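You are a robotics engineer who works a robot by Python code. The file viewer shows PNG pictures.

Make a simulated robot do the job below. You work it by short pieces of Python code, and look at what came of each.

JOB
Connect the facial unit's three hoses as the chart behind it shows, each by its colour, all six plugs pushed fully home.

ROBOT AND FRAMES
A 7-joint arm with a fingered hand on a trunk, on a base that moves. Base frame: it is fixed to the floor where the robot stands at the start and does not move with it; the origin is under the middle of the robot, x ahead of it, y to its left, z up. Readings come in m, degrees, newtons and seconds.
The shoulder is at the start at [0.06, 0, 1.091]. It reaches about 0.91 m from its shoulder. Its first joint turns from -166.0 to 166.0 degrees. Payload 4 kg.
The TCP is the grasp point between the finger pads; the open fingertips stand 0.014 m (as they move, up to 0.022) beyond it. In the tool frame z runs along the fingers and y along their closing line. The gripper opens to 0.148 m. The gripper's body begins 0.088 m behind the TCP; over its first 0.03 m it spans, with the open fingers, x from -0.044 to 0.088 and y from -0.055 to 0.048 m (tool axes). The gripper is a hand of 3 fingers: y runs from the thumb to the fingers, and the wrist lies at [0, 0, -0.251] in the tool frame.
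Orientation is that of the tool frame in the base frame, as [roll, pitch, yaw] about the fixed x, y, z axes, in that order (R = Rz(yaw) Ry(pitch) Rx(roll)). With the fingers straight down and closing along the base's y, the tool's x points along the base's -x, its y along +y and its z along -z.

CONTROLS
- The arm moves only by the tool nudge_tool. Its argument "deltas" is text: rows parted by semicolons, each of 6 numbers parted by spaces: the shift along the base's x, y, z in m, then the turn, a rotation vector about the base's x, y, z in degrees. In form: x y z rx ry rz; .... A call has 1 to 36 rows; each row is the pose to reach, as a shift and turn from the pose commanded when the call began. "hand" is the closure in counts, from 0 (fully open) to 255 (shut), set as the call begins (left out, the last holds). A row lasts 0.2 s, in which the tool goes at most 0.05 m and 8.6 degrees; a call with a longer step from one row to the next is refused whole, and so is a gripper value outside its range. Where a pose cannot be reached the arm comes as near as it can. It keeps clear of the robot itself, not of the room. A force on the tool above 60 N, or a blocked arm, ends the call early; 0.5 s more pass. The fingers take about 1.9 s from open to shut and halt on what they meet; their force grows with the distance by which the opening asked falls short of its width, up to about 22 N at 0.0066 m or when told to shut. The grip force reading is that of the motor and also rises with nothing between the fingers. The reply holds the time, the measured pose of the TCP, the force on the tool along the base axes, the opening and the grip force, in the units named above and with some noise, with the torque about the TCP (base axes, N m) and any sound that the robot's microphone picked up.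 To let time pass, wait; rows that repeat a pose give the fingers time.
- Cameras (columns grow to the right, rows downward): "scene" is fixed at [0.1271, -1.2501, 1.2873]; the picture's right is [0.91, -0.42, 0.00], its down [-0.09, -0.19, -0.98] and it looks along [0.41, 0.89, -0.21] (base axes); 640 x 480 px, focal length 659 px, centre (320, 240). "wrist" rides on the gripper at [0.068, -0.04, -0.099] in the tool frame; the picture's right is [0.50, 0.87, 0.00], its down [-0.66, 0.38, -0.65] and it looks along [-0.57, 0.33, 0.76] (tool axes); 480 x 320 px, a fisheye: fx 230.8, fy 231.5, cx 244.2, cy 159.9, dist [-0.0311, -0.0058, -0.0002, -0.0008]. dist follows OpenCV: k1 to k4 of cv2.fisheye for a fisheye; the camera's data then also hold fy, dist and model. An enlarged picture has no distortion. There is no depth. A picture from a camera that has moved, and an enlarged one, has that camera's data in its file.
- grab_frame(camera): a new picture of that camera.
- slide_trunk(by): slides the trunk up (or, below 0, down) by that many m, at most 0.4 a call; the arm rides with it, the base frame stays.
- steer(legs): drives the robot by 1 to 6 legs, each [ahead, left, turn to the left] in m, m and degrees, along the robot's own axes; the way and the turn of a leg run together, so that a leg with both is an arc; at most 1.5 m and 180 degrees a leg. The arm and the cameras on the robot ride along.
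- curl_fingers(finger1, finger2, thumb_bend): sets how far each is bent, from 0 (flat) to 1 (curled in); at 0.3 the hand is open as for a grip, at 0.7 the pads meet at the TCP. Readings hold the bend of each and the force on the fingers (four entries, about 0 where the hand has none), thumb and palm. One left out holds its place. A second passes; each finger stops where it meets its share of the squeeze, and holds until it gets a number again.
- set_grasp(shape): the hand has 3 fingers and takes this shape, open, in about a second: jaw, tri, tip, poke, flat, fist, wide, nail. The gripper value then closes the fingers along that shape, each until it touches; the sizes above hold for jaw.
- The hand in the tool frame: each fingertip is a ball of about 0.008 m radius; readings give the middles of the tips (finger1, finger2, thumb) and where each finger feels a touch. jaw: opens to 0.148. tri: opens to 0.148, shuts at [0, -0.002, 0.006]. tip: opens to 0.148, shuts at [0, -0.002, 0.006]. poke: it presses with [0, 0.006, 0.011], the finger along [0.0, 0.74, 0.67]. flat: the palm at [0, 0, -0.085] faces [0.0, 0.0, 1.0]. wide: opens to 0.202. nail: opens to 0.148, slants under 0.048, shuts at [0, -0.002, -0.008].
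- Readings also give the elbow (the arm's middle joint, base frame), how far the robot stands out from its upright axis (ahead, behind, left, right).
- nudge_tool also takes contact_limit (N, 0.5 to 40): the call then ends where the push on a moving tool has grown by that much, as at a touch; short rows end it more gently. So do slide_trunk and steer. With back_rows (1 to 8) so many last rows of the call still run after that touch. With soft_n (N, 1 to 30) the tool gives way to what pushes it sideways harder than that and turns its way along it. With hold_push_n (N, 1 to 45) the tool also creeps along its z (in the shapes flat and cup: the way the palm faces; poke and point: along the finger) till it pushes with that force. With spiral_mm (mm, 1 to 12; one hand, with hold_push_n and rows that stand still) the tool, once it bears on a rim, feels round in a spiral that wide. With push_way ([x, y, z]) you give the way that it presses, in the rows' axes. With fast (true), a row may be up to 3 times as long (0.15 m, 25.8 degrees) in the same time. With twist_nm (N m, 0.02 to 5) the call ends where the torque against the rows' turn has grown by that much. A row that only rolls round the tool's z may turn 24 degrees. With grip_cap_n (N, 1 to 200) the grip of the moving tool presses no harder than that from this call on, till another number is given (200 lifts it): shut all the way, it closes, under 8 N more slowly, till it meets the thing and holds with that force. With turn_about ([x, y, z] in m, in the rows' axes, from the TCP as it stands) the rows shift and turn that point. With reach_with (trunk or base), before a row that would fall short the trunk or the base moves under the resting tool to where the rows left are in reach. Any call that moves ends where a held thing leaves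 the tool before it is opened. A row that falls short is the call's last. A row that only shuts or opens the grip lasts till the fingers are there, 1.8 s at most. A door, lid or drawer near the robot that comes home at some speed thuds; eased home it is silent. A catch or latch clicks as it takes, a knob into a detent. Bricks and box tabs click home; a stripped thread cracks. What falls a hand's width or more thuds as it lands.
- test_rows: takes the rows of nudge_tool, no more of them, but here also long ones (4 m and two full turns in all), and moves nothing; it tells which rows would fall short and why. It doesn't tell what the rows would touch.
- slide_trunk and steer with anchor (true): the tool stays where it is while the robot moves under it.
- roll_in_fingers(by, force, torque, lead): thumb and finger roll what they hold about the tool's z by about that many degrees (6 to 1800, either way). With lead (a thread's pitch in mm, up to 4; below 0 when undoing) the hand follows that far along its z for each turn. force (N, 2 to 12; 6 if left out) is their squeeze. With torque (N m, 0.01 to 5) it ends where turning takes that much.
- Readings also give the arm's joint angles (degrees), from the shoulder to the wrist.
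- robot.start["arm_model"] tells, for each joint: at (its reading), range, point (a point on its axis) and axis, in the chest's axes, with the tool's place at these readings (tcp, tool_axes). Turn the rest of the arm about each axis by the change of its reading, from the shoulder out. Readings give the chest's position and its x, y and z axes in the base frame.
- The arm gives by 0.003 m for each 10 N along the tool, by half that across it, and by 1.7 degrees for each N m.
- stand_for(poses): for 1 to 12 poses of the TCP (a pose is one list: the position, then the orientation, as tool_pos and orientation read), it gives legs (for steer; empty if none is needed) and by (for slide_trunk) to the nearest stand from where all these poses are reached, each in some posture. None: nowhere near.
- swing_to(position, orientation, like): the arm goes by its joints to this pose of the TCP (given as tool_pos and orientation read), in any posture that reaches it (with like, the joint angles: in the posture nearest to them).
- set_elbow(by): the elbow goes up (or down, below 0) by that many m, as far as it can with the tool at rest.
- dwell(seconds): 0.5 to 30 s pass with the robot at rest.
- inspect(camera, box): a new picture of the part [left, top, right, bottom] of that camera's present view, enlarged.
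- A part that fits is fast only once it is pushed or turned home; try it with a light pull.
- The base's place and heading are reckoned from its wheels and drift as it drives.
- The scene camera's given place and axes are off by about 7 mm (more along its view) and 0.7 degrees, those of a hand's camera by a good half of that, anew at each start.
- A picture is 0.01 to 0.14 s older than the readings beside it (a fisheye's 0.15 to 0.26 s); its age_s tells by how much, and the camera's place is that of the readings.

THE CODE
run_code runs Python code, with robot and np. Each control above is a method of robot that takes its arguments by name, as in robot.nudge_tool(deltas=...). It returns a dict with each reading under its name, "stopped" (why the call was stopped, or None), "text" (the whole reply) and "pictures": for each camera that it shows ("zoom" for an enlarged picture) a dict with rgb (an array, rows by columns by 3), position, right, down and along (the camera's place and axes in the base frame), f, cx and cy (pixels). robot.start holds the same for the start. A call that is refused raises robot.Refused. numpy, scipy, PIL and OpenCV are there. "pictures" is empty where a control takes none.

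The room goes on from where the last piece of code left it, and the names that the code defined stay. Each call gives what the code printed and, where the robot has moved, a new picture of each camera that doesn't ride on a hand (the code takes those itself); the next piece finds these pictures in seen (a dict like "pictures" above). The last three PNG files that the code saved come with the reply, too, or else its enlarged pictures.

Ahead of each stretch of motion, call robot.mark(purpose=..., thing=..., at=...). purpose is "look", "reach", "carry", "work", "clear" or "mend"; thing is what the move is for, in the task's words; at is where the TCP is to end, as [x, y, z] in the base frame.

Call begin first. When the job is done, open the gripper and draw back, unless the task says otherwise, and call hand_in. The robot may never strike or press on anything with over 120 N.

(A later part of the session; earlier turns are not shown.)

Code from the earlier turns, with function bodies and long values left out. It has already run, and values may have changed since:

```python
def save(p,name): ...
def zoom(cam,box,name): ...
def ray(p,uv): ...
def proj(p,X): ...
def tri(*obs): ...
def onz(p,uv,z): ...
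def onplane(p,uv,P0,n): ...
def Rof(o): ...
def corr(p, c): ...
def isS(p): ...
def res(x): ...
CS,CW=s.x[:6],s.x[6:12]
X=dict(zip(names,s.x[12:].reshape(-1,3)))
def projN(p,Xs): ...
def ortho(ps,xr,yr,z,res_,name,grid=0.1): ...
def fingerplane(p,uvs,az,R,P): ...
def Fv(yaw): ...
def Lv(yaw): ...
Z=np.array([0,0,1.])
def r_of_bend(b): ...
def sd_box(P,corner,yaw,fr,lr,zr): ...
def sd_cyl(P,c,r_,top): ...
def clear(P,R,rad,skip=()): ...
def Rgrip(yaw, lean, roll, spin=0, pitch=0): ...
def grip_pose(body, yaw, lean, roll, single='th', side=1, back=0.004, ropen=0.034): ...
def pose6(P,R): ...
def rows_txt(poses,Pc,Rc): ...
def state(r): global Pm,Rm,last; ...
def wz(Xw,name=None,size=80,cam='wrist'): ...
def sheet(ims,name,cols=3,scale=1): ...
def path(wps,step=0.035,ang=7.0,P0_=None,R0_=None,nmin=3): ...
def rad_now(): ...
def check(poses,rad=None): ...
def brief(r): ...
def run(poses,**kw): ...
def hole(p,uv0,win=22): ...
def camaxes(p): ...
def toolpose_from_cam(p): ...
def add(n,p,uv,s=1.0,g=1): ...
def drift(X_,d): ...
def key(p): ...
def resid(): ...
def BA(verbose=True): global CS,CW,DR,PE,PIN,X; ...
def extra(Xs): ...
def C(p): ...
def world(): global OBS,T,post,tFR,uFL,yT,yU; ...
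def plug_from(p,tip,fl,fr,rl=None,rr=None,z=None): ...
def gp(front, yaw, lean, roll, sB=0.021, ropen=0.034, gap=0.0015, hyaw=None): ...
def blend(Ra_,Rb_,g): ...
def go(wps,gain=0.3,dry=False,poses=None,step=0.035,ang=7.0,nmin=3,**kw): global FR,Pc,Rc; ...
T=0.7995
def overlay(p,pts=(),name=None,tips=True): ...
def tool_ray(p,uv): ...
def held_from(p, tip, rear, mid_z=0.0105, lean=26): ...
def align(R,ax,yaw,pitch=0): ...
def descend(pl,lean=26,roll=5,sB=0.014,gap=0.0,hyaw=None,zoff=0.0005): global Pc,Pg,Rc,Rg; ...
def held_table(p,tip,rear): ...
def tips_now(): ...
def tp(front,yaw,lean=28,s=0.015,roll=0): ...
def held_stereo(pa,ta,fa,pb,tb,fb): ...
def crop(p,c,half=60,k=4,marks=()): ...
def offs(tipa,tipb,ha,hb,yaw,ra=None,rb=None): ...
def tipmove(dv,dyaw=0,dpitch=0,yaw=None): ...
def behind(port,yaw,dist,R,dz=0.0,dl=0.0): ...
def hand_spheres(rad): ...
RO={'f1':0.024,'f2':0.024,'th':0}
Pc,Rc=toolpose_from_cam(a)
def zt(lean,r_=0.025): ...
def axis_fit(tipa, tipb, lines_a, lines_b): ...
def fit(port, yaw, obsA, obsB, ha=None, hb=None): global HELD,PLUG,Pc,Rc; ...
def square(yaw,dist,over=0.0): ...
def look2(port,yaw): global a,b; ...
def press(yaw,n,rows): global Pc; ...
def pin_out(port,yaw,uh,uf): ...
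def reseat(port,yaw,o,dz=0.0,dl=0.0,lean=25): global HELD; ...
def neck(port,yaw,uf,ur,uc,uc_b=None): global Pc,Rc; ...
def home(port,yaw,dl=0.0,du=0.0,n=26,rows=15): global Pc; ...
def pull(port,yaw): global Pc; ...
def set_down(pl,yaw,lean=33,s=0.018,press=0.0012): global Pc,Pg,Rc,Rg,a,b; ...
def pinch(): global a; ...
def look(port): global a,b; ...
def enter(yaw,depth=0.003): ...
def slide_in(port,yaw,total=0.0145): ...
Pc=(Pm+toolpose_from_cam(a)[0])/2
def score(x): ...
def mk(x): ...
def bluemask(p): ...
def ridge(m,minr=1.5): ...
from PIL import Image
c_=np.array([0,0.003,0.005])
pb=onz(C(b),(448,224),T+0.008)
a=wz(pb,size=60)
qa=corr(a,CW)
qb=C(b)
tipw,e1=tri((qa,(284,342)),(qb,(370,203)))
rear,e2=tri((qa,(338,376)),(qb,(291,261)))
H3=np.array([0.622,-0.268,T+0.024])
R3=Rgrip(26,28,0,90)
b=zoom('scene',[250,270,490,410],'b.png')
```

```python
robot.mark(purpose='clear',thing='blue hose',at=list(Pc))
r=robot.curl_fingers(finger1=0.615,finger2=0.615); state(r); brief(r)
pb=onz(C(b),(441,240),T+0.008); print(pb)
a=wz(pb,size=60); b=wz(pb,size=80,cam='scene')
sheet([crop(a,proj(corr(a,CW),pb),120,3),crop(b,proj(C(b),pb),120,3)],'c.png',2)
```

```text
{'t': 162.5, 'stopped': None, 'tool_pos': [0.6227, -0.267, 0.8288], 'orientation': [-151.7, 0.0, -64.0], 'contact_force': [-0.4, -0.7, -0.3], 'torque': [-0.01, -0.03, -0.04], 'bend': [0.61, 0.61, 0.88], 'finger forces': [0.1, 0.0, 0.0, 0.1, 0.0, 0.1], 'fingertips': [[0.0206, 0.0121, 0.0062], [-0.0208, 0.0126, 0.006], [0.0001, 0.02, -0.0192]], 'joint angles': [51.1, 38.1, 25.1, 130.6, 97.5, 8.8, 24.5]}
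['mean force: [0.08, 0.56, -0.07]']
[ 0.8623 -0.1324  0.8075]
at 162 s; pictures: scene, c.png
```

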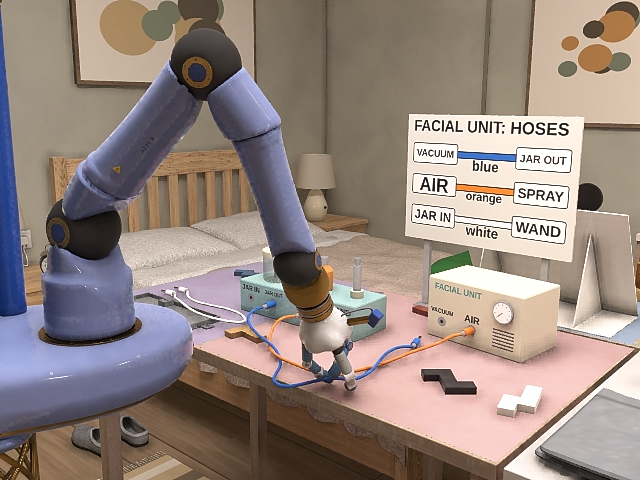

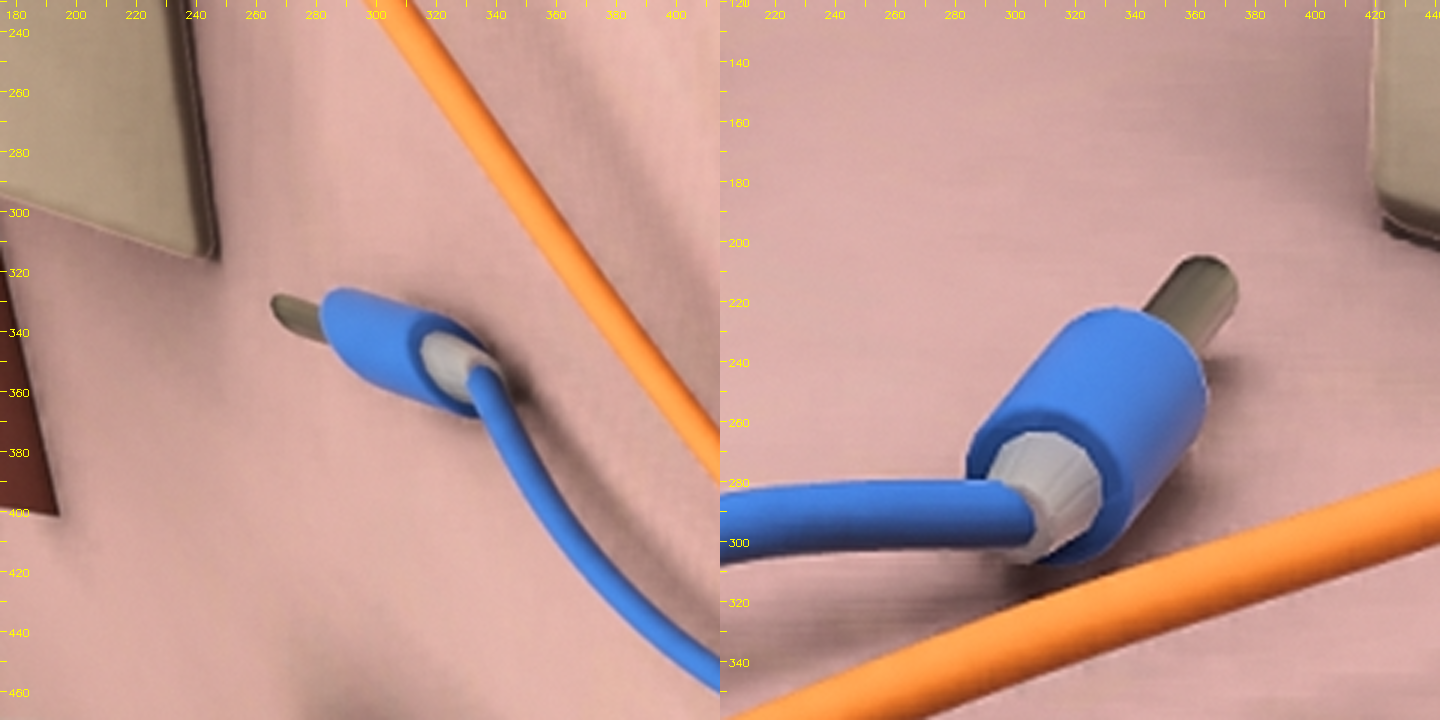

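```python
qa=corr(a,CW); qb=C(b)
tipw,e1=tri((qa,(269,333)),(qb,(362,217))); rear,e2=tri((qa,(325,351)),(qb,(311,282)))
print(tipw,e1,rear,e2,np.degrees(np.arctan2(*(tipw-rear)[[1,0]])),np.linalg.norm(tipw-rear))
t2=onz(qb,(362,217),T+0.008); r2=onz(qb,(311,282),T+0.008); print(t2,r2,np.degrees(np.arctan2(*(t2-r2)[[1,0]])),np.linalg.norm(t2-r2))
for yw in (35,42,48):
    fr=rear+Fv(44)*0.026
    P,R=tp(fr,yw,33,0.018); P[2]=zt(33); print(yw,P,clear(P,R,RO),clear(P+Z*0.05,R,RO))
Image.fromarray(robot.grab_frame(camera='wrist')['pictures']['wrist']['rgb']).resize((1200,800),Image.LANCZOS).save('w.png')
```

```text
[ 0.8841 -0.1179  0.8066] [0.0006, 0.0006] [ 0.8454 -0.1535  0.8058] [0.0001, 0.0001] 42.561979288358 0.052524861907510434
[ 0.8815 -0.1215  0.8075] [ 0.8427 -0.1575  0.8075] 42.82416700552239 0.05298664251682086
35 [ 0.8518 -0.144   0.8212] {'unit': (0.057, 'cam'), 'teal': (0.06, 'f2_1'), 'wand': (0.0993, 'f2_1')} {'teal': (0.0612, 'f2_1'), 'unit': (0.0612, 'th_1'), 'wand': (0.0993, 'f2_1')}
42 [ 0.853  -0.1454  0.8212] {'unit': (0.0468, 'cam'), 'teal': (0.0681, 'f2_1'), 'wand': (0.1052, 'f2_2')} {'unit': (0.0608, 'th_1'), 'teal': (0.0692, 'f2_1'), 'wand': (0.1052, 'f2_2')}
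48 [ 0.8541 -0.1465  0.8212] {'unit': (0.0379, 'cam'), 'teal': (0.0754, 'f2_1'), 'wand': (0.1104, 'f2_2')} {'unit': (0.0604, 'th_1'), 'teal': (0.0757, 'f2_1'), 'wand': (0.1104, 'f2_2')}
at 162 s; pictures: w.png
```

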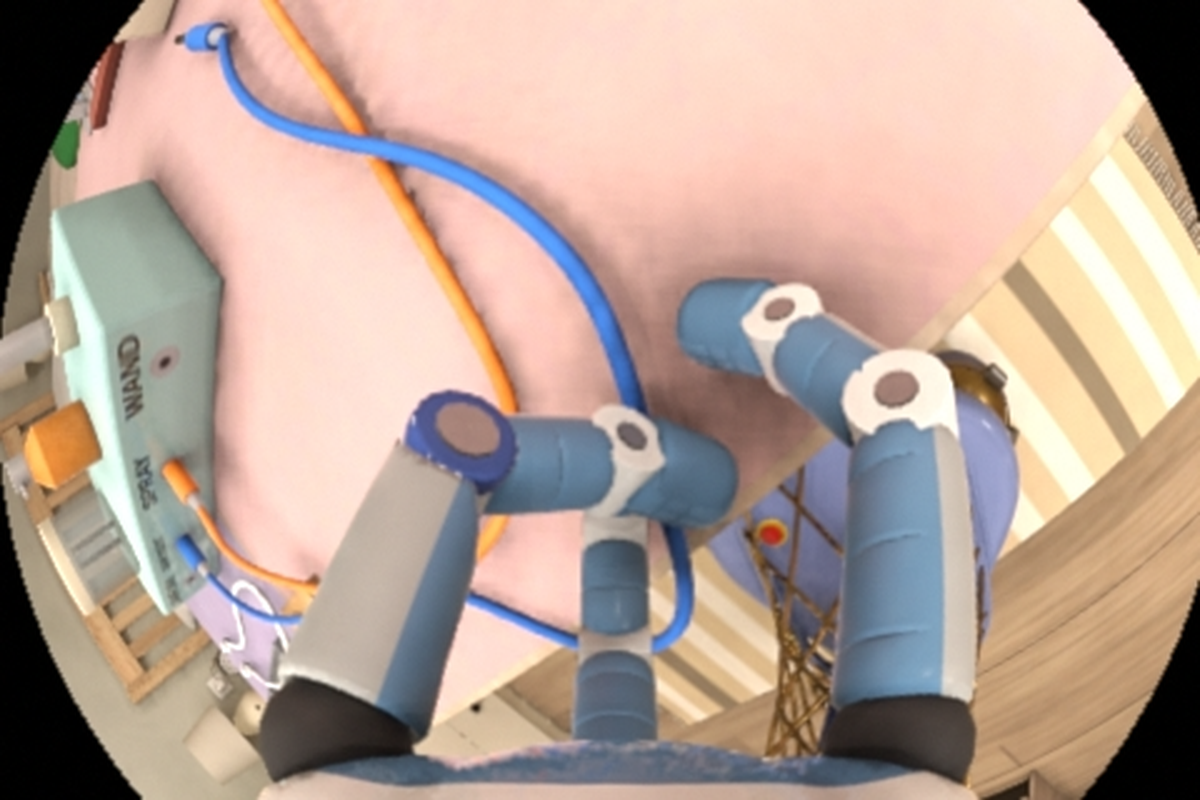

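```python
fr=(rear+r2)/2+Fv(42.7)*0.026
Pg,Rg=tp(fr,42,33,0.018); Pg[2]=zt(33)
wps=[(Pc+Z*0.035-Lv(26)*0.008+Fv(26)*0.004,Rc),((Pc+Pg)/2+Z*0.058,blend(Rc,Rg,0.6)),(Pg+Z*0.045,Rg)]
robot.mark(purpose='reach',thing='blue hose plug',at=list(Pg))
r=go(wps,step=0.032)
a=wz(fr,size=150); b=wz(fr,size=108,cam='scene')
sheet([crop(a,proj(corr(a,CW),fr),120,3),crop(b,proj(C(b),fr),120,3)],'c.png',2)
```

```text
rows/clear (12, 11, ('unit', (0.0625, 'th_1')))
{'t': 165.4, 'stopped': None, 'tool_pos': [0.8523, -0.1489, 0.8676], 'orientation': [-147.3, 0.2, -48.1], 'contact_force': [0.3, -0.7, -0.6], 'torque': [0.0, -0.03, -0.02], 'bend': [0.61, 0.61, 0.89], 'finger forces': [0.0, 0.0, 0.0, 0.0, 0.1, 0.0], 'fingertips': [[0.0206, 0.0121, 0.0062], [-0.0221, 0.0114, 0.006], [0.0005, 0.019, -0.0189]], 'joint angles': [10.3, 51.2, 2.6, 83.9, 47.0, 32.3, 91.1]}
["joints allow a turn about the tool's z of: [90.0, -340.0]"]
act-target [ 0.0006 -0.0014  0.0014] [-0.0345  0.3328 -0.0798]
at 165 s; pictures: scene, c.png
```

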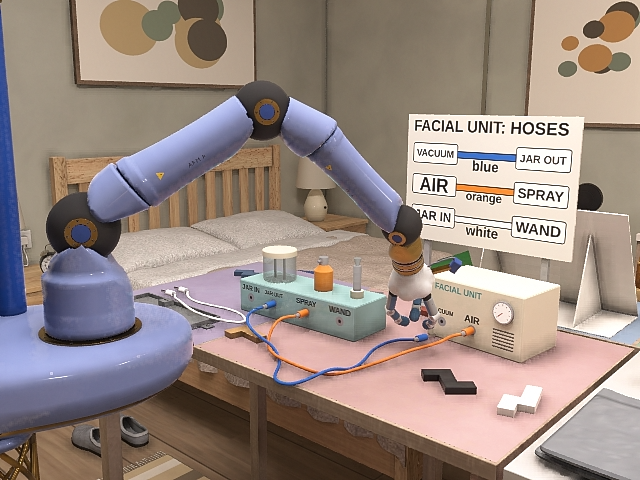

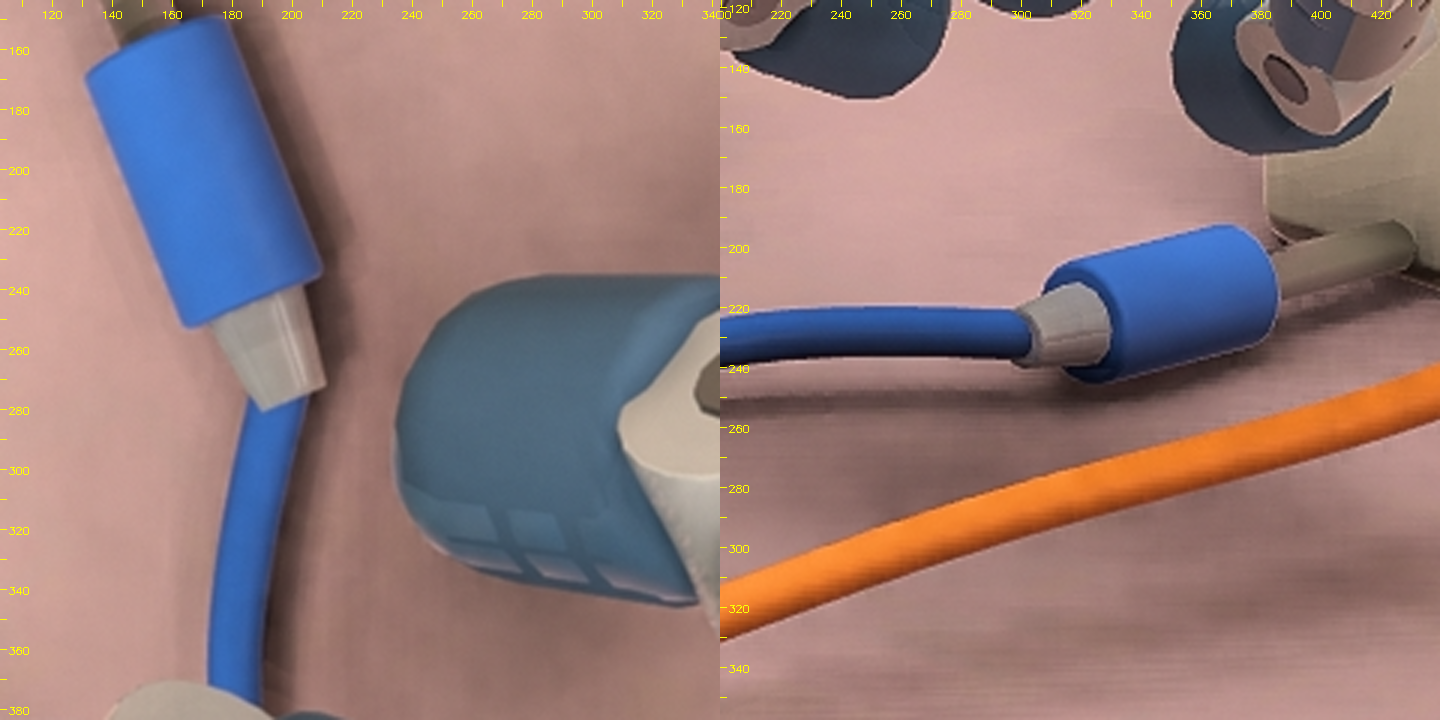

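```python
sheet([crop(a,(170,170),120,3),a['rgb']],'c.png',2)
```

```text
at 165 s; pictures: c.png
```

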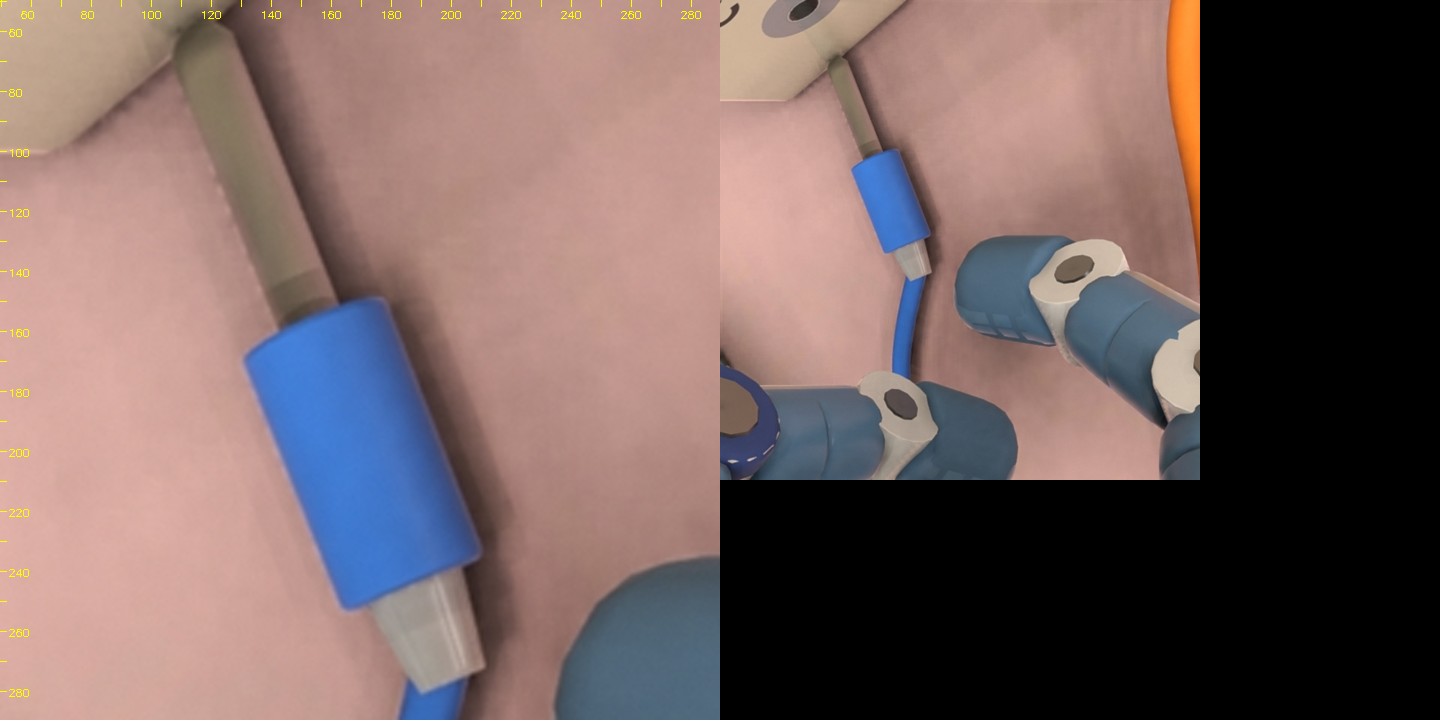

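```python
qa=corr(a,CW); qb=C(b)
for ua,ub in [((118,66),(424,199)),((155,159),(372,213)),((187,244),(322,225)),((201,276),(302,230))]: print(tri((qa,ua),(qb,ub)))
pl=plug_from(a,(115,57),(131,169),(178,149),(164,253),(210,235)); print(pl)
for lean in (30,33,36):
    P,R=tp(pl['front'],pl['yaw2'],lean,0.018); P[2]=zt(lean); print(lean,P,clear(P,R,RO),clear(P+Z*0.03,R,RO))
```

```text
(array([ 0.9222, -0.1158,  0.8054]), [0.0004, 0.0004])
(array([ 0.8956, -0.1219,  0.8059]), [0.0003, 0.0003])
(array([ 0.8704, -0.1275,  0.807 ]), [0.0001, 0.0001])
(array([ 0.8605, -0.1302,  0.8073]), [0.0002, 0.0002])
{'front': array([ 0.8957, -0.1226,  0.8075]), 'tip': array([ 0.9245, -0.117 ,  0.8075]), 'yaw': np.float64(11.172543309499858), 'w': np.float64(0.016581733623744103), 'pin': np.float64(0.029358279404327517), 'rear': array([ 0.8705, -0.1277,  0.8075]), 'yaw2': np.float64(11.234631554695724), 'L': np.float64(0.02570731458573124)}
30 [ 0.8816 -0.1255  0.8208] {'unit': (0.0241, 'th_1'), 'teal': (0.0394, 'f2_1'), 'wand': (0.0702, 'f2_1')} {'unit': (0.0241, 'th_1'), 'teal': (0.0394, 'f2_1'), 'wand': (0.0702, 'f2_1')}
33 [ 0.881  -0.1256  0.8212] {'unit': (0.0275, 'th_1'), 'teal': (0.039, 'f2_1'), 'wand': (0.0697, 'f2_1')} {'unit': (0.0275, 'th_1'), 'teal': (0.039, 'f2_1'), 'wand': (0.0697, 'f2_1')}
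36 [ 0.8805 -0.1257  0.8215] {'unit': (0.0308, 'th_1'), 'teal': (0.0387, 'f2_1'), 'wand': (0.0693, 'f2_1')} {'unit': (0.0308, 'th_1'), 'teal': (0.0387, 'f2_1'), 'wand': (0.0693, 'f2_1')}
at 165 s; pictures: none, as the robot has not moved
```

```python
lean=32
P0_,R0_=toolpose_from_cam(a); Pc=(P0_+Pm)/2; Rc=blend(R0_,Rm,0.5)
Pg,Rg=tp(pl['front'],12,lean,0.018); Pg[2]=zt(lean)-0.001
hs=[0.044,0.041,0.037,0.031,0.023,0.014,0.007,0.002,0.0]; ks=[0.1,0.33,0.58,0.82,0.97,1,1,1,1]
pp=[]
for h,k in zip(hs,ks):
    P=Pc*(1-k)+Pg*k; P[2]=Pg[2]+h; pp.append((P,blend(Rc,Rg,k)))
robot.mark(purpose='reach',thing='blue hose plug',at=list(Pg))
r=go(None,poses=pp,gain=0.2)
a=wz(pl['front'],size=150); b=wz(pl['front'],size=108,cam='scene'); sheet([overlay(a),overlay(b)],'c.png',2)
```

```text
rows/clear (9, 5, ('unit', (0.0264, 'th_1')))
{'t': 167.7, 'stopped': None, 'tool_pos': [0.8818, -0.1223, 0.8206], 'orientation': [-147.8, 0.0, -77.8], 'contact_force': [-0.8, 0.2, 5.2], 'torque': [-0.01, 0.03, 0.02], 'bend': [0.61, 0.61, 0.91], 'finger forces': [2.1, 2.3, 0.1, 0.2, 0.0, 0.1], 'fingertips': [[0.0214, 0.0108, 0.0063], [-0.0203, 0.0109, 0.0066], [0.0, 0.0188, -0.0178]], 'joint angles': [-6.0, 56.0, -7.7, 84.6, 56.1, 13.4, 118.8]}
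['touch: [[0.0181, 0.0148, 0.0141], [-0.018, 0.0154, 0.0146], -]', "joints allow a turn about the tool's z of: [60.0, -360.0]"]
act-target [0.0006 0.003  0.0002] [ 0.0283 -0.1194  0.1871]
at 168 s; pictures: scene, c.png
```

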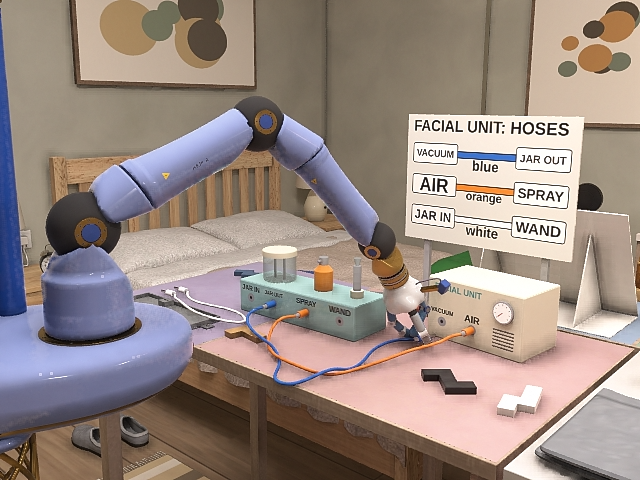

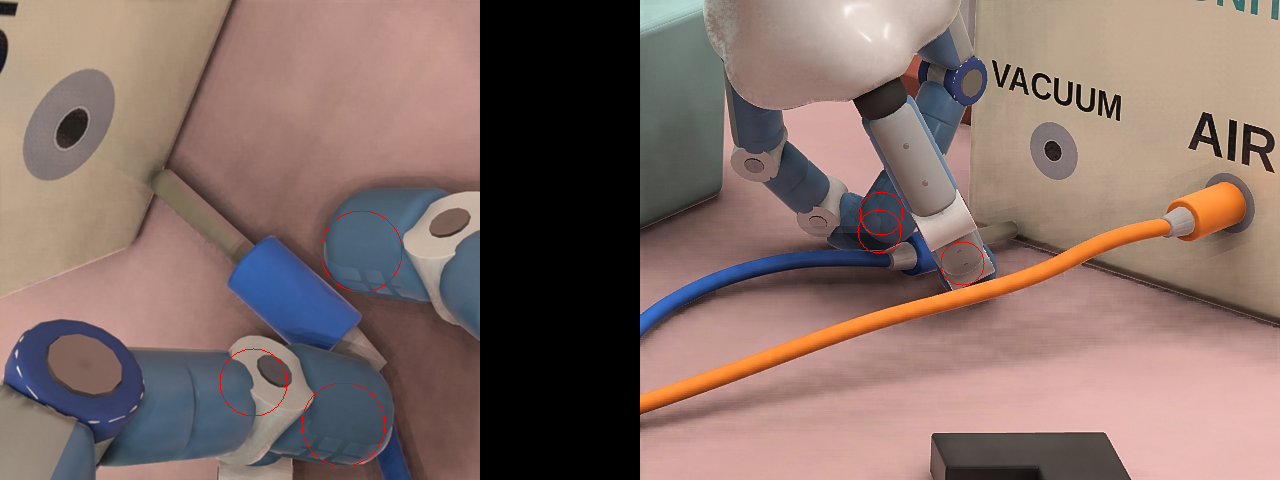

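```python
for v in (0.668,0.70):
    r=robot.curl_fingers(finger1=v,finger2=v); state(r); brief(r)
a=wz(pl['front'],size=150); b=wz(pl['front'],size=108,cam='scene'); sheet([overlay(a),overlay(b)],'c.png',2)
```

```text
{'t': 168.6, 'stopped': None, 'tool_pos': [0.8798, -0.1217, 0.821], 'orientation': [-147.8, 0.0, -77.8], 'contact_force': [-1.1, -0.4, 6.2], 'torque': [-0.01, 0.03, -0.01], 'bend': [0.64, 0.64, 0.91], 'finger forces': [3.2, 3.0, 0.0, 0.0, 0.1, 0.0], 'fingertips': [[0.0154, 0.0103, 0.0082], [-0.0155, 0.0092, 0.0076], [0.0004, 0.0201, -0.0166]], 'joint angles': [-6.0, 55.9, -7.7, 84.7, 56.1, 13.4, 118.8]}
['mean force: [-0.33, 0.02, 4.82]', 'touch: [[0.0135, 0.0131, 0.0165], [-0.0134, 0.0121, 0.0173], -]']
{'t': 169.6, 'stopped': None, 'tool_pos': [0.88, -0.1223, 0.8215], 'orientation': [-148.1, -0.1, -77.7], 'contact_force': [-4.1, -0.9, 5.2], 'torque': [0.01, 0.04, -0.02], 'bend': [0.65, 0.65, 0.89], 'finger forces': [5.0, 6.3, 0.1, 0.1, 0.0, 0.0], 'fingertips': [[0.0129, 0.0074, 0.0091], [-0.013, 0.0062, 0.0086], [0.0, 0.0197, -0.0193]], 'joint angles': [-5.9, 55.9, -7.6, 84.8, 56.1, 13.4, 118.7]}
['mean force: [-2.76, -0.48, 4.85]', 'touch: [[0.0082, 0.0081, 0.0116], [-0.0092, 0.0073, 0.0127], -]']
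at 170 s; pictures: scene, c.png
```

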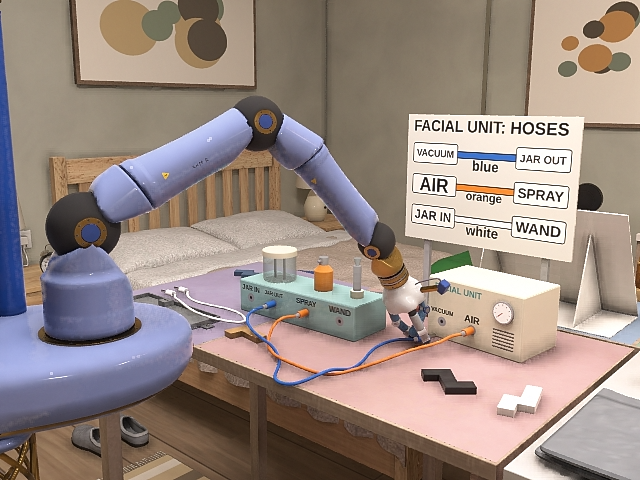

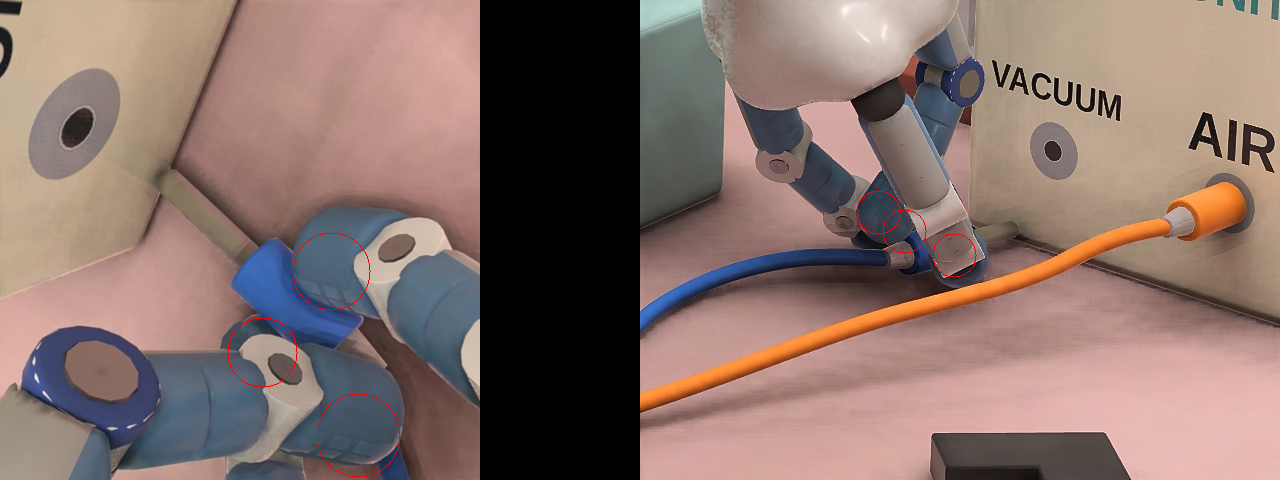

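```python
r=robot.curl_fingers(finger1=0.75,finger2=0.75); state(r); brief(r)
a=wz(pl['front'],size=150); b=wz(pl['front'],size=108,cam='scene'); sheet([crop(a,(260,260),120,3),overlay(b)],'c.png',2)
```

```text
{'t': 170.5, 'stopped': None, 'tool_pos': [0.8794, -0.1232, 0.8179], 'orientation': [-148.2, -0.1, -77.7], 'contact_force': [-4.7, -0.9, 1.5], 'torque': [-0.02, 0.05, 0.01], 'bend': [0.66, 0.66, 0.91], 'finger forces': [7.8, 7.5, 0.1, 0.1, 0.0, 0.0], 'fingertips': [[0.013, 0.0051, 0.0075], [-0.0126, 0.0047, 0.0076], [0.001, 0.0192, -0.018]], 'joint angles': [-5.9, 56.0, -7.6, 84.8, 56.1, 13.4, 118.6]}
['mean force: [-4.94, -0.97, 2.09]', 'touch: [[0.0068, 0.0064, 0.0085], [-0.0071, 0.0053, 0.0081], -]']
at 170 s; pictures: scene, c.png
```

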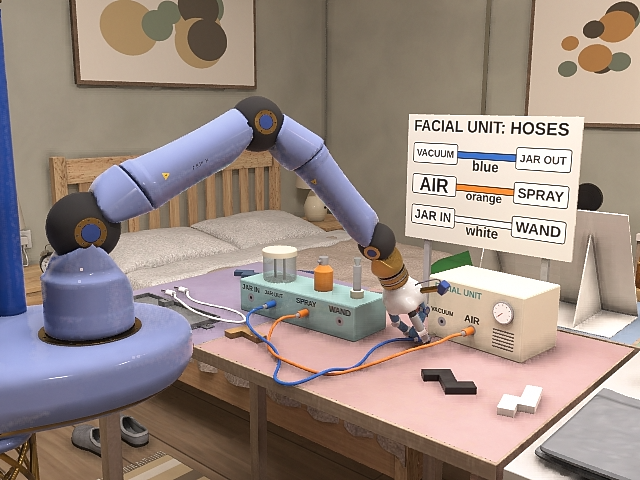

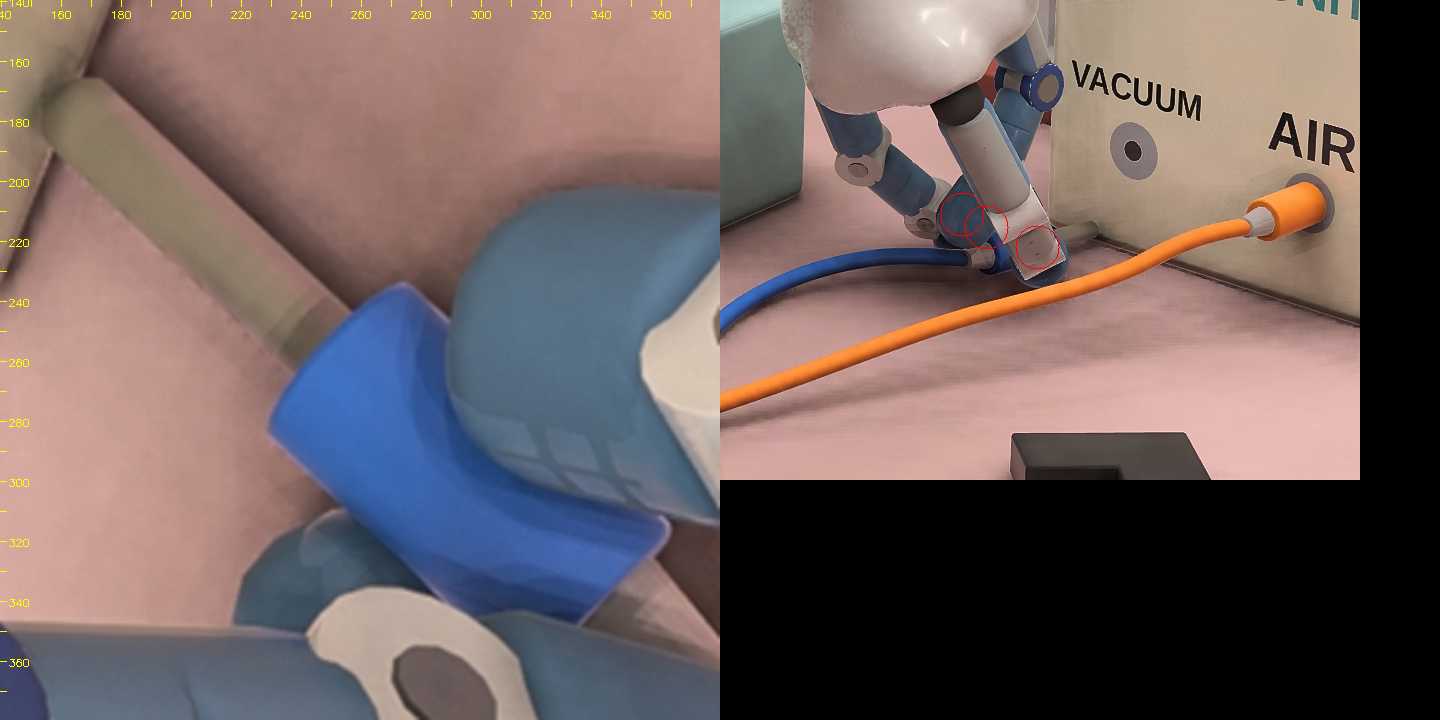

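```python
HELD=held_table(a,(161,172),(347,330))
P0_,R0_=toolpose_from_cam(a); Pc=(P0_+Pm)/2; Rc=blend(R0_,Rm,0.5)
R=align(Rc,HELD[1],yU); P=X['VAC']-Fv(yU)*0.014-R@HELD[0]
print(P,clear(P,R,rad_now()))
robot.mark(purpose='carry',thing='blue hose plug to VACUUM',at=list(P))
r=go([(Pc-Fv(yU)*0.012+Z*0.006,Rc),(P,R)],step=0.012,ang=4,gain=0.2)
look('VAC')
```

```text
tip [ 0.0025 -0.0295  0.0319] rear [0.004  0.0159 0.0038] len 0.053445664244902324
[ 0.8742 -0.1449  0.8508] {'unit': (0.0137, 'pin'), 'teal': (0.0638, 'f2_1'), 'wand': (0.095, 'f2_1')}
rows/clear (6, 0, ('unit', (0.0075, 'pin')))
{'t': 172.0, 'stopped': None, 'tool_pos': [0.8753, -0.1442, 0.8524], 'orientation': [-148.0, -0.2, -72.9], 'contact_force': [0.0, -0.8, 0.3], 'torque': [0.0, -0.03, 0.01], 'bend': [0.67, 0.67, 0.92], 'finger forces': [6.7, 6.9, 0.1, 0.0, 0.1, 0.0], 'fingertips': [[0.0131, 0.0037, 0.0087], [-0.0129, 0.0028, 0.0071], [0.001, 0.0192, -0.018]], 'joint angles': [-1.5, 51.7, -6.1, 86.5, 53.6, 17.7, 113.3]}
['touch: [[0.0074, 0.0039, 0.0092], [-0.0077, 0.0041, 0.0074], -]', "joints allow a turn about the tool's z of: [70.0, -360.0]"]
act-target [0.0014 0.0005 0.0013] [ 0.0191 -0.3442 -0.1116]
pred a [[187.0, 205.0], [285.0, 288.0], [385.0, 373.0]] hole [131. 155.] b [[349.0, 231.0], [302.0, 247.0], [239.0, 270.0]] hole [377. 222.]
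at 172 s; pictures: scene, c.png
```

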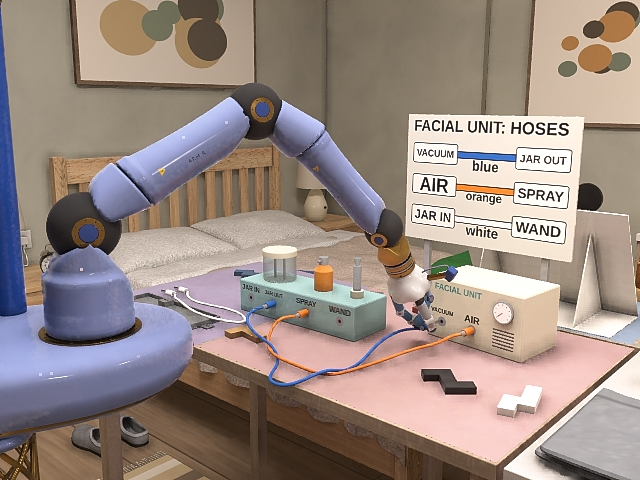

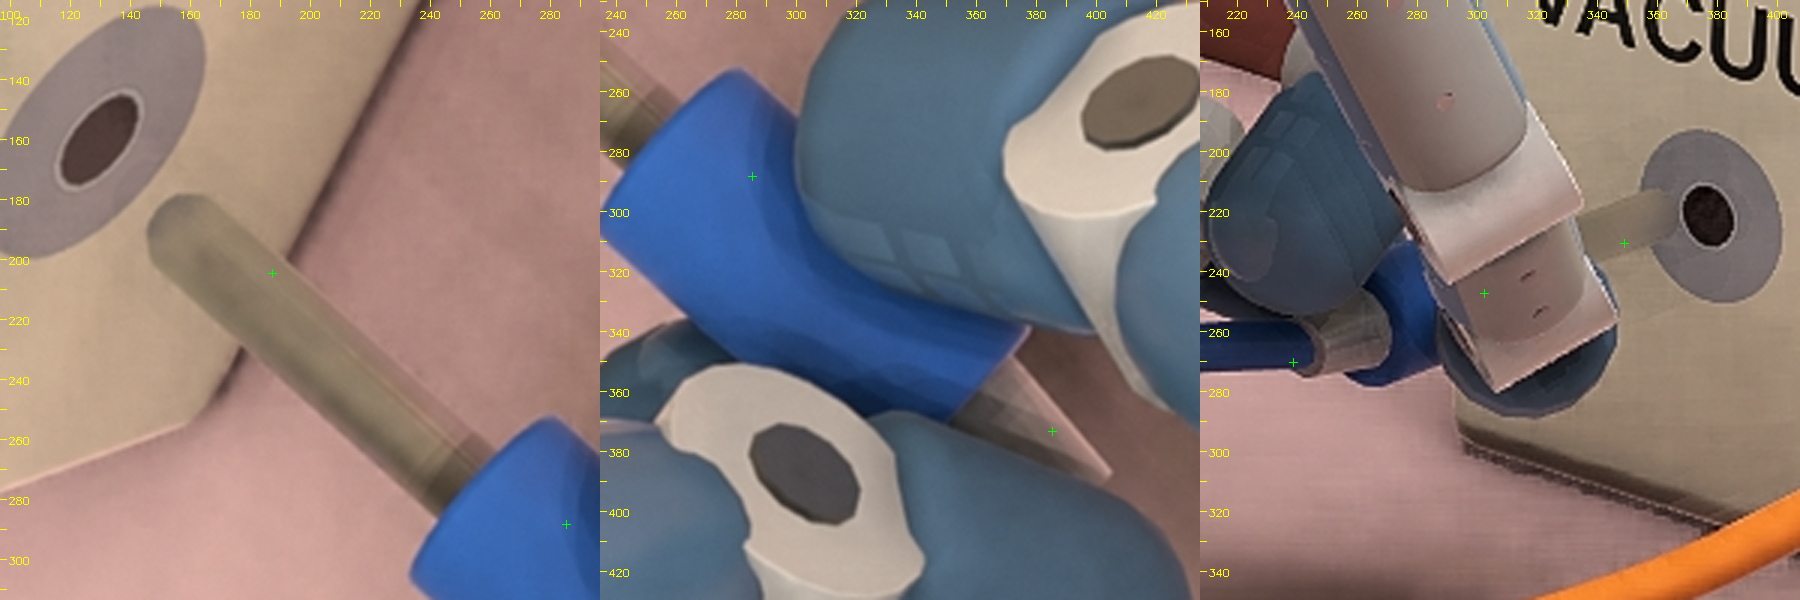

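```python
fit('VAC',yU,[(0,(160,193)),(0.027,(257.5,278)),(0.053,(355,363))],[(0,(360,221)),(0.063,(247,266))],(130,160),(377,221))
```

```text
yaw 16.9+-0.5 pitch 2.6+-0.6 | hole-tip fwd 0.0076 left 0.0003 up -0.0028 | rms 0.63 hole [ 0.9281 -0.1304  0.8392] sd [0.0004 0.0006 0.0005] pinch s 0.0151
at 172 s; pictures: none, as the robot has not moved
```

```python
P,R=square(yU,0.005)
r=go([(P,R)],step=0.01,ang=3,gain=0.2)
look('VAC')
```

```text
rows/clear (4, 3, ('unit', (0.0048, 'pin')))
{'t': 173.5, 'stopped': None, 'tool_pos': [0.8784, -0.1443, 0.8507], 'orientation': [-150.4, -0.2, -71.1], 'contact_force': [0.2, 0.0, -0.1], 'torque': [-0.03, -0.03, 0.01], 'bend': [0.67, 0.67, 0.91], 'finger forces': [6.6, 6.9, 0.1, 0.1, 0.0, 0.0], 'fingertips': [[0.0131, 0.0037, 0.0087], [-0.0129, 0.0028, 0.0071], [0.001, 0.0192, -0.018]], 'joint angles': [-4.3, 53.2, -10.7, 82.9, 50.3, 23.3, 117.4]}
['touch: [[0.0075, 0.0039, 0.0091], [-0.0064, 0.0035, 0.0079], -]', "joints allow a turn about the tool's z of: [60.0, -360.0]"]
act-target [-0.002   0.0006  0.0004] [-0.0924 -0.0147 -0.224 ]
pred a [[193.0, 212.0], [289.0, 294.0], [385.0, 377.0]] hole [164. 186.] b [[350.0, 232.0], [304.0, 249.0], [241.0, 271.0]] hole [365. 227.]
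at 173 s; pictures: scene, c.png
```

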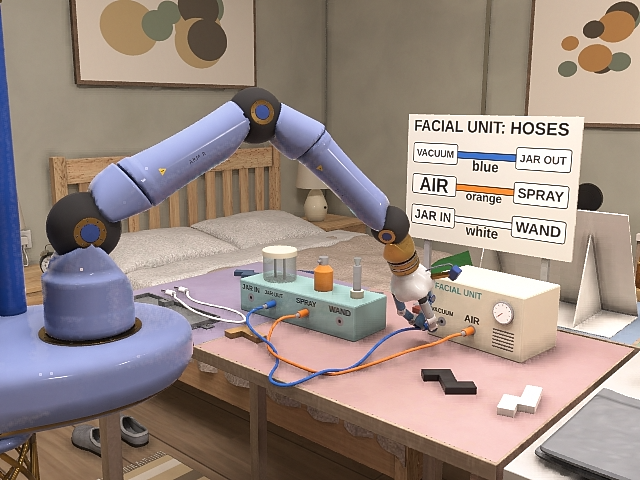

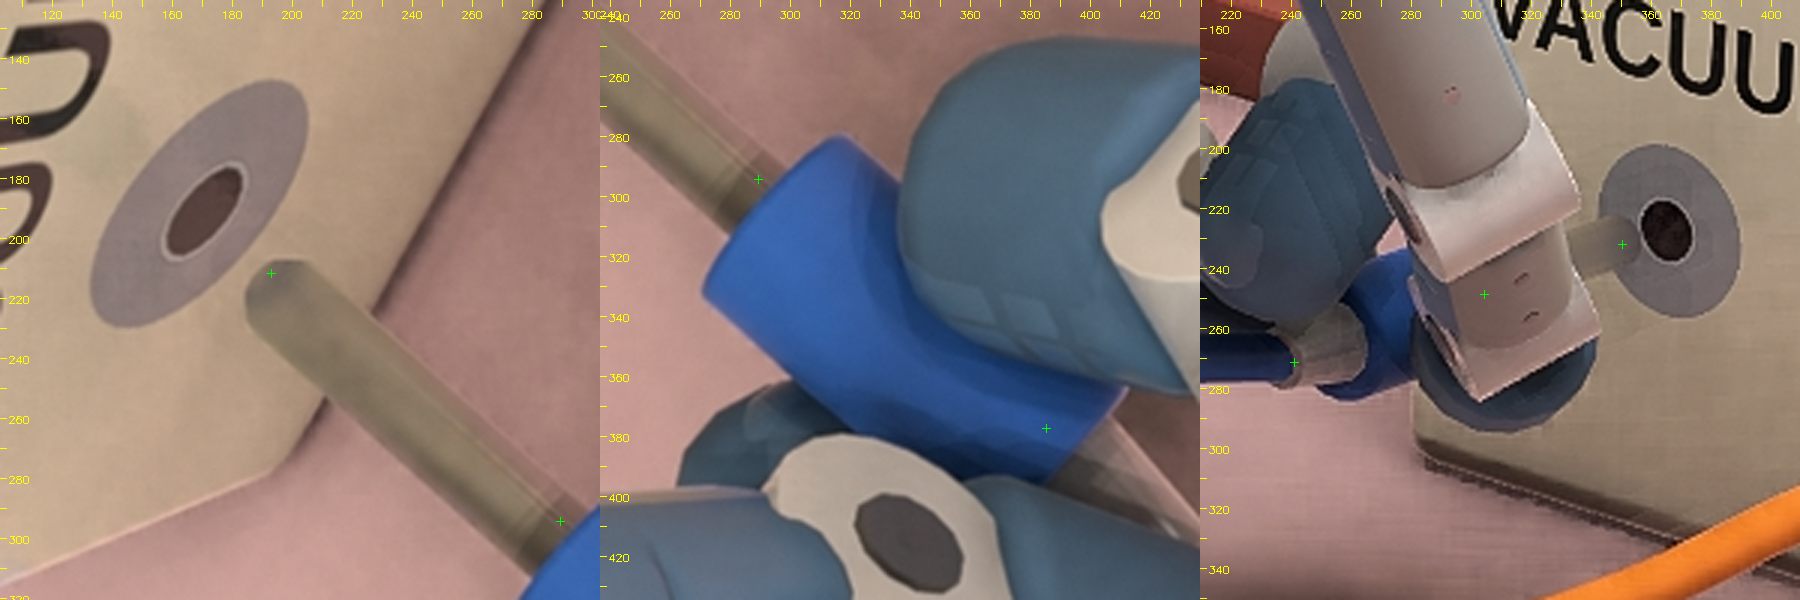

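```python
fit('VAC',yU,[(0,(198,221.5)),(0.027,(294,305.5)),(0.053,(390,390))],[(0,(348,232)),(0.063,(240,271))],(170,191),(365,227))
```

```text
yaw 18.3+-0.5 pitch 0.2+-0.6 | hole-tip fwd 0.0053 left -0.0013 up 0.0000 | rms 0.66 hole [ 0.9275 -0.1314  0.8395] sd [0.0004 0.0006 0.0005] pinch s 0.0147
at 173 s; pictures: none, as the robot has not moved
```

```python
robot.mark(purpose='work',thing='blue hose plug into VACUUM',at=list(Pc+Fv(yU)*0.035))
r=enter(yU); look2('VAC',yU)
```

```text
rows/clear (4, 3, ('unit', (-0.0024, 'pin')))
{'t': 174.6, 'stopped': None, 'tool_pos': [0.8857, -0.1444, 0.8508], 'orientation': [-150.4, -0.2, -71.1], 'contact_force': [-0.7, -0.3, 0.0], 'torque': [-0.01, 0.0, -0.03], 'bend': [0.67, 0.67, 0.9], 'finger forces': [6.5, 7.1, 0.0, 0.1, 0.0, 0.0], 'fingertips': [[0.0132, 0.0028, 0.0077], [-0.0129, 0.0028, 0.0071], [0.001, 0.0192, -0.018]], 'joint angles': [-4.8, 54.5, -11.9, 80.3, 49.7, 24.8, 119.0]}
['touch: [[0.0071, 0.0036, 0.009], [-0.0072, 0.0039, 0.009], -]', "joints allow a turn about the tool's z of: [60.0, -360.0]"]
act-target [-0.0006 -0.0017  0.0001] [0.0519 0.095  0.0194]
at 175 s; pictures: scene, c.png
```

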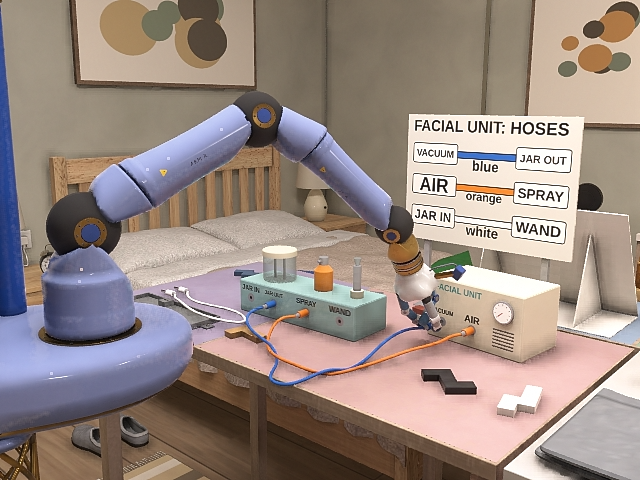

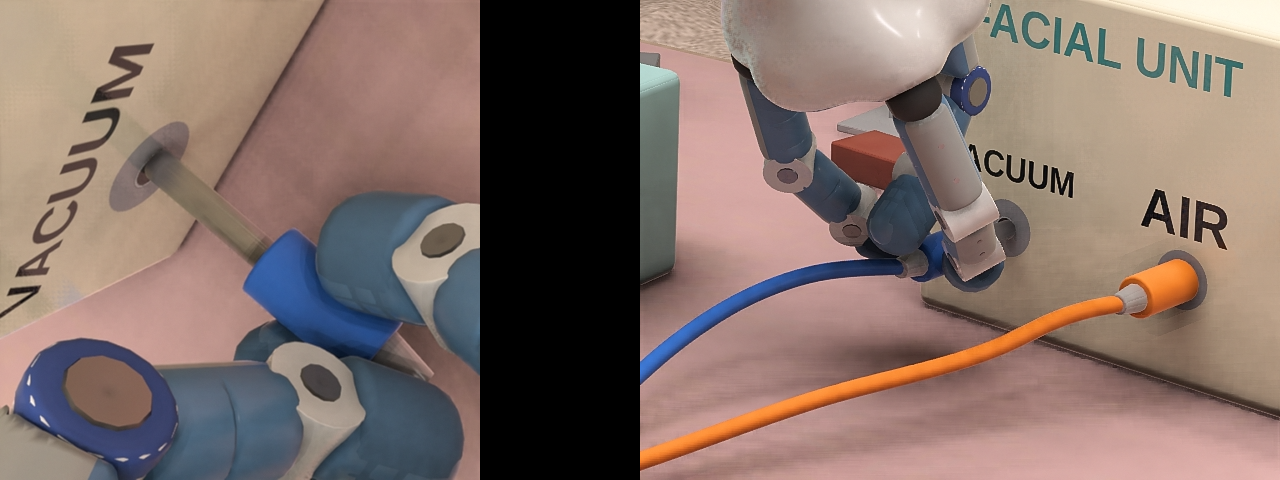

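```python
a2=wz(X['VAC'],size=50); b2=wz(X['VAC'],size=40,cam='scene'); sheet([a2,b2],'c.png',2)
q=corr(a2,CW); print(proj(q,X['VAC']), proj(q,X['VAC']+Lv(yU)*0.001), proj(q,X['VAC']+Z*0.001), proj(q,X['VAC']-Fv(yU)*0.001))
```

```text
[253.6368 249.4872] [248.8471 259.1512] [246.3054 251.7811] [262.6416 257.2749]
at 175 s; pictures: c.png
```

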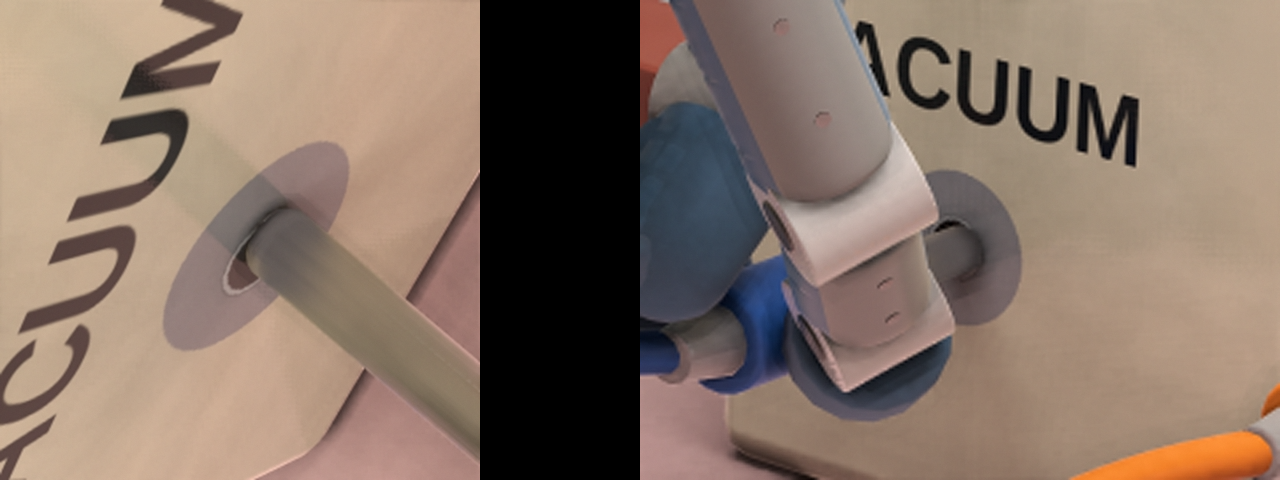

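```python
P=Pc.copy()
r=go(None,poses=[(P+Fv(yU)*f+Lv(yU)*l+Z*u,Rc) for f,l,u in [(0.0005,0.0013,0.0003),(0.0025,0.0016,0.0004),(0.005,0.0016,0.0004),(0.008,0.0014,0.0003)]],gain=0.0)
look2('VAC',yU)
```

```text
rows/clear (4, 3, ('unit', (-0.0101, 'pin')))
{'t': 175.8, 'stopped': None, 'tool_pos': [0.8932, -0.1397, 0.8504], 'orientation': [-150.4, -0.2, -71.1], 'contact_force': [0.1, 0.7, 0.2], 'torque': [0.0, 0.0, 0.02], 'bend': [0.67, 0.67, 0.93], 'finger forces': [6.6, 6.8, 0.1, 0.0, 0.0, 0.0], 'fingertips': [[0.0132, 0.0028, 0.0077], [-0.0129, 0.0028, 0.0071], [0.001, 0.0192, -0.018]], 'joint angles': [-5.8, 55.7, -12.9, 78.1, 49.2, 25.9, 120.7]}
['touch: [[0.0082, 0.0041, 0.0085], [-0.0065, 0.0039, 0.0075], -]', "joints allow a turn about the tool's z of: [60.0, -360.0]"]
act-target [-0.0001 -0.0006 -0.0002] [0.0695 0.0512 0.0705]
at 176 s; pictures: scene, c.png
```

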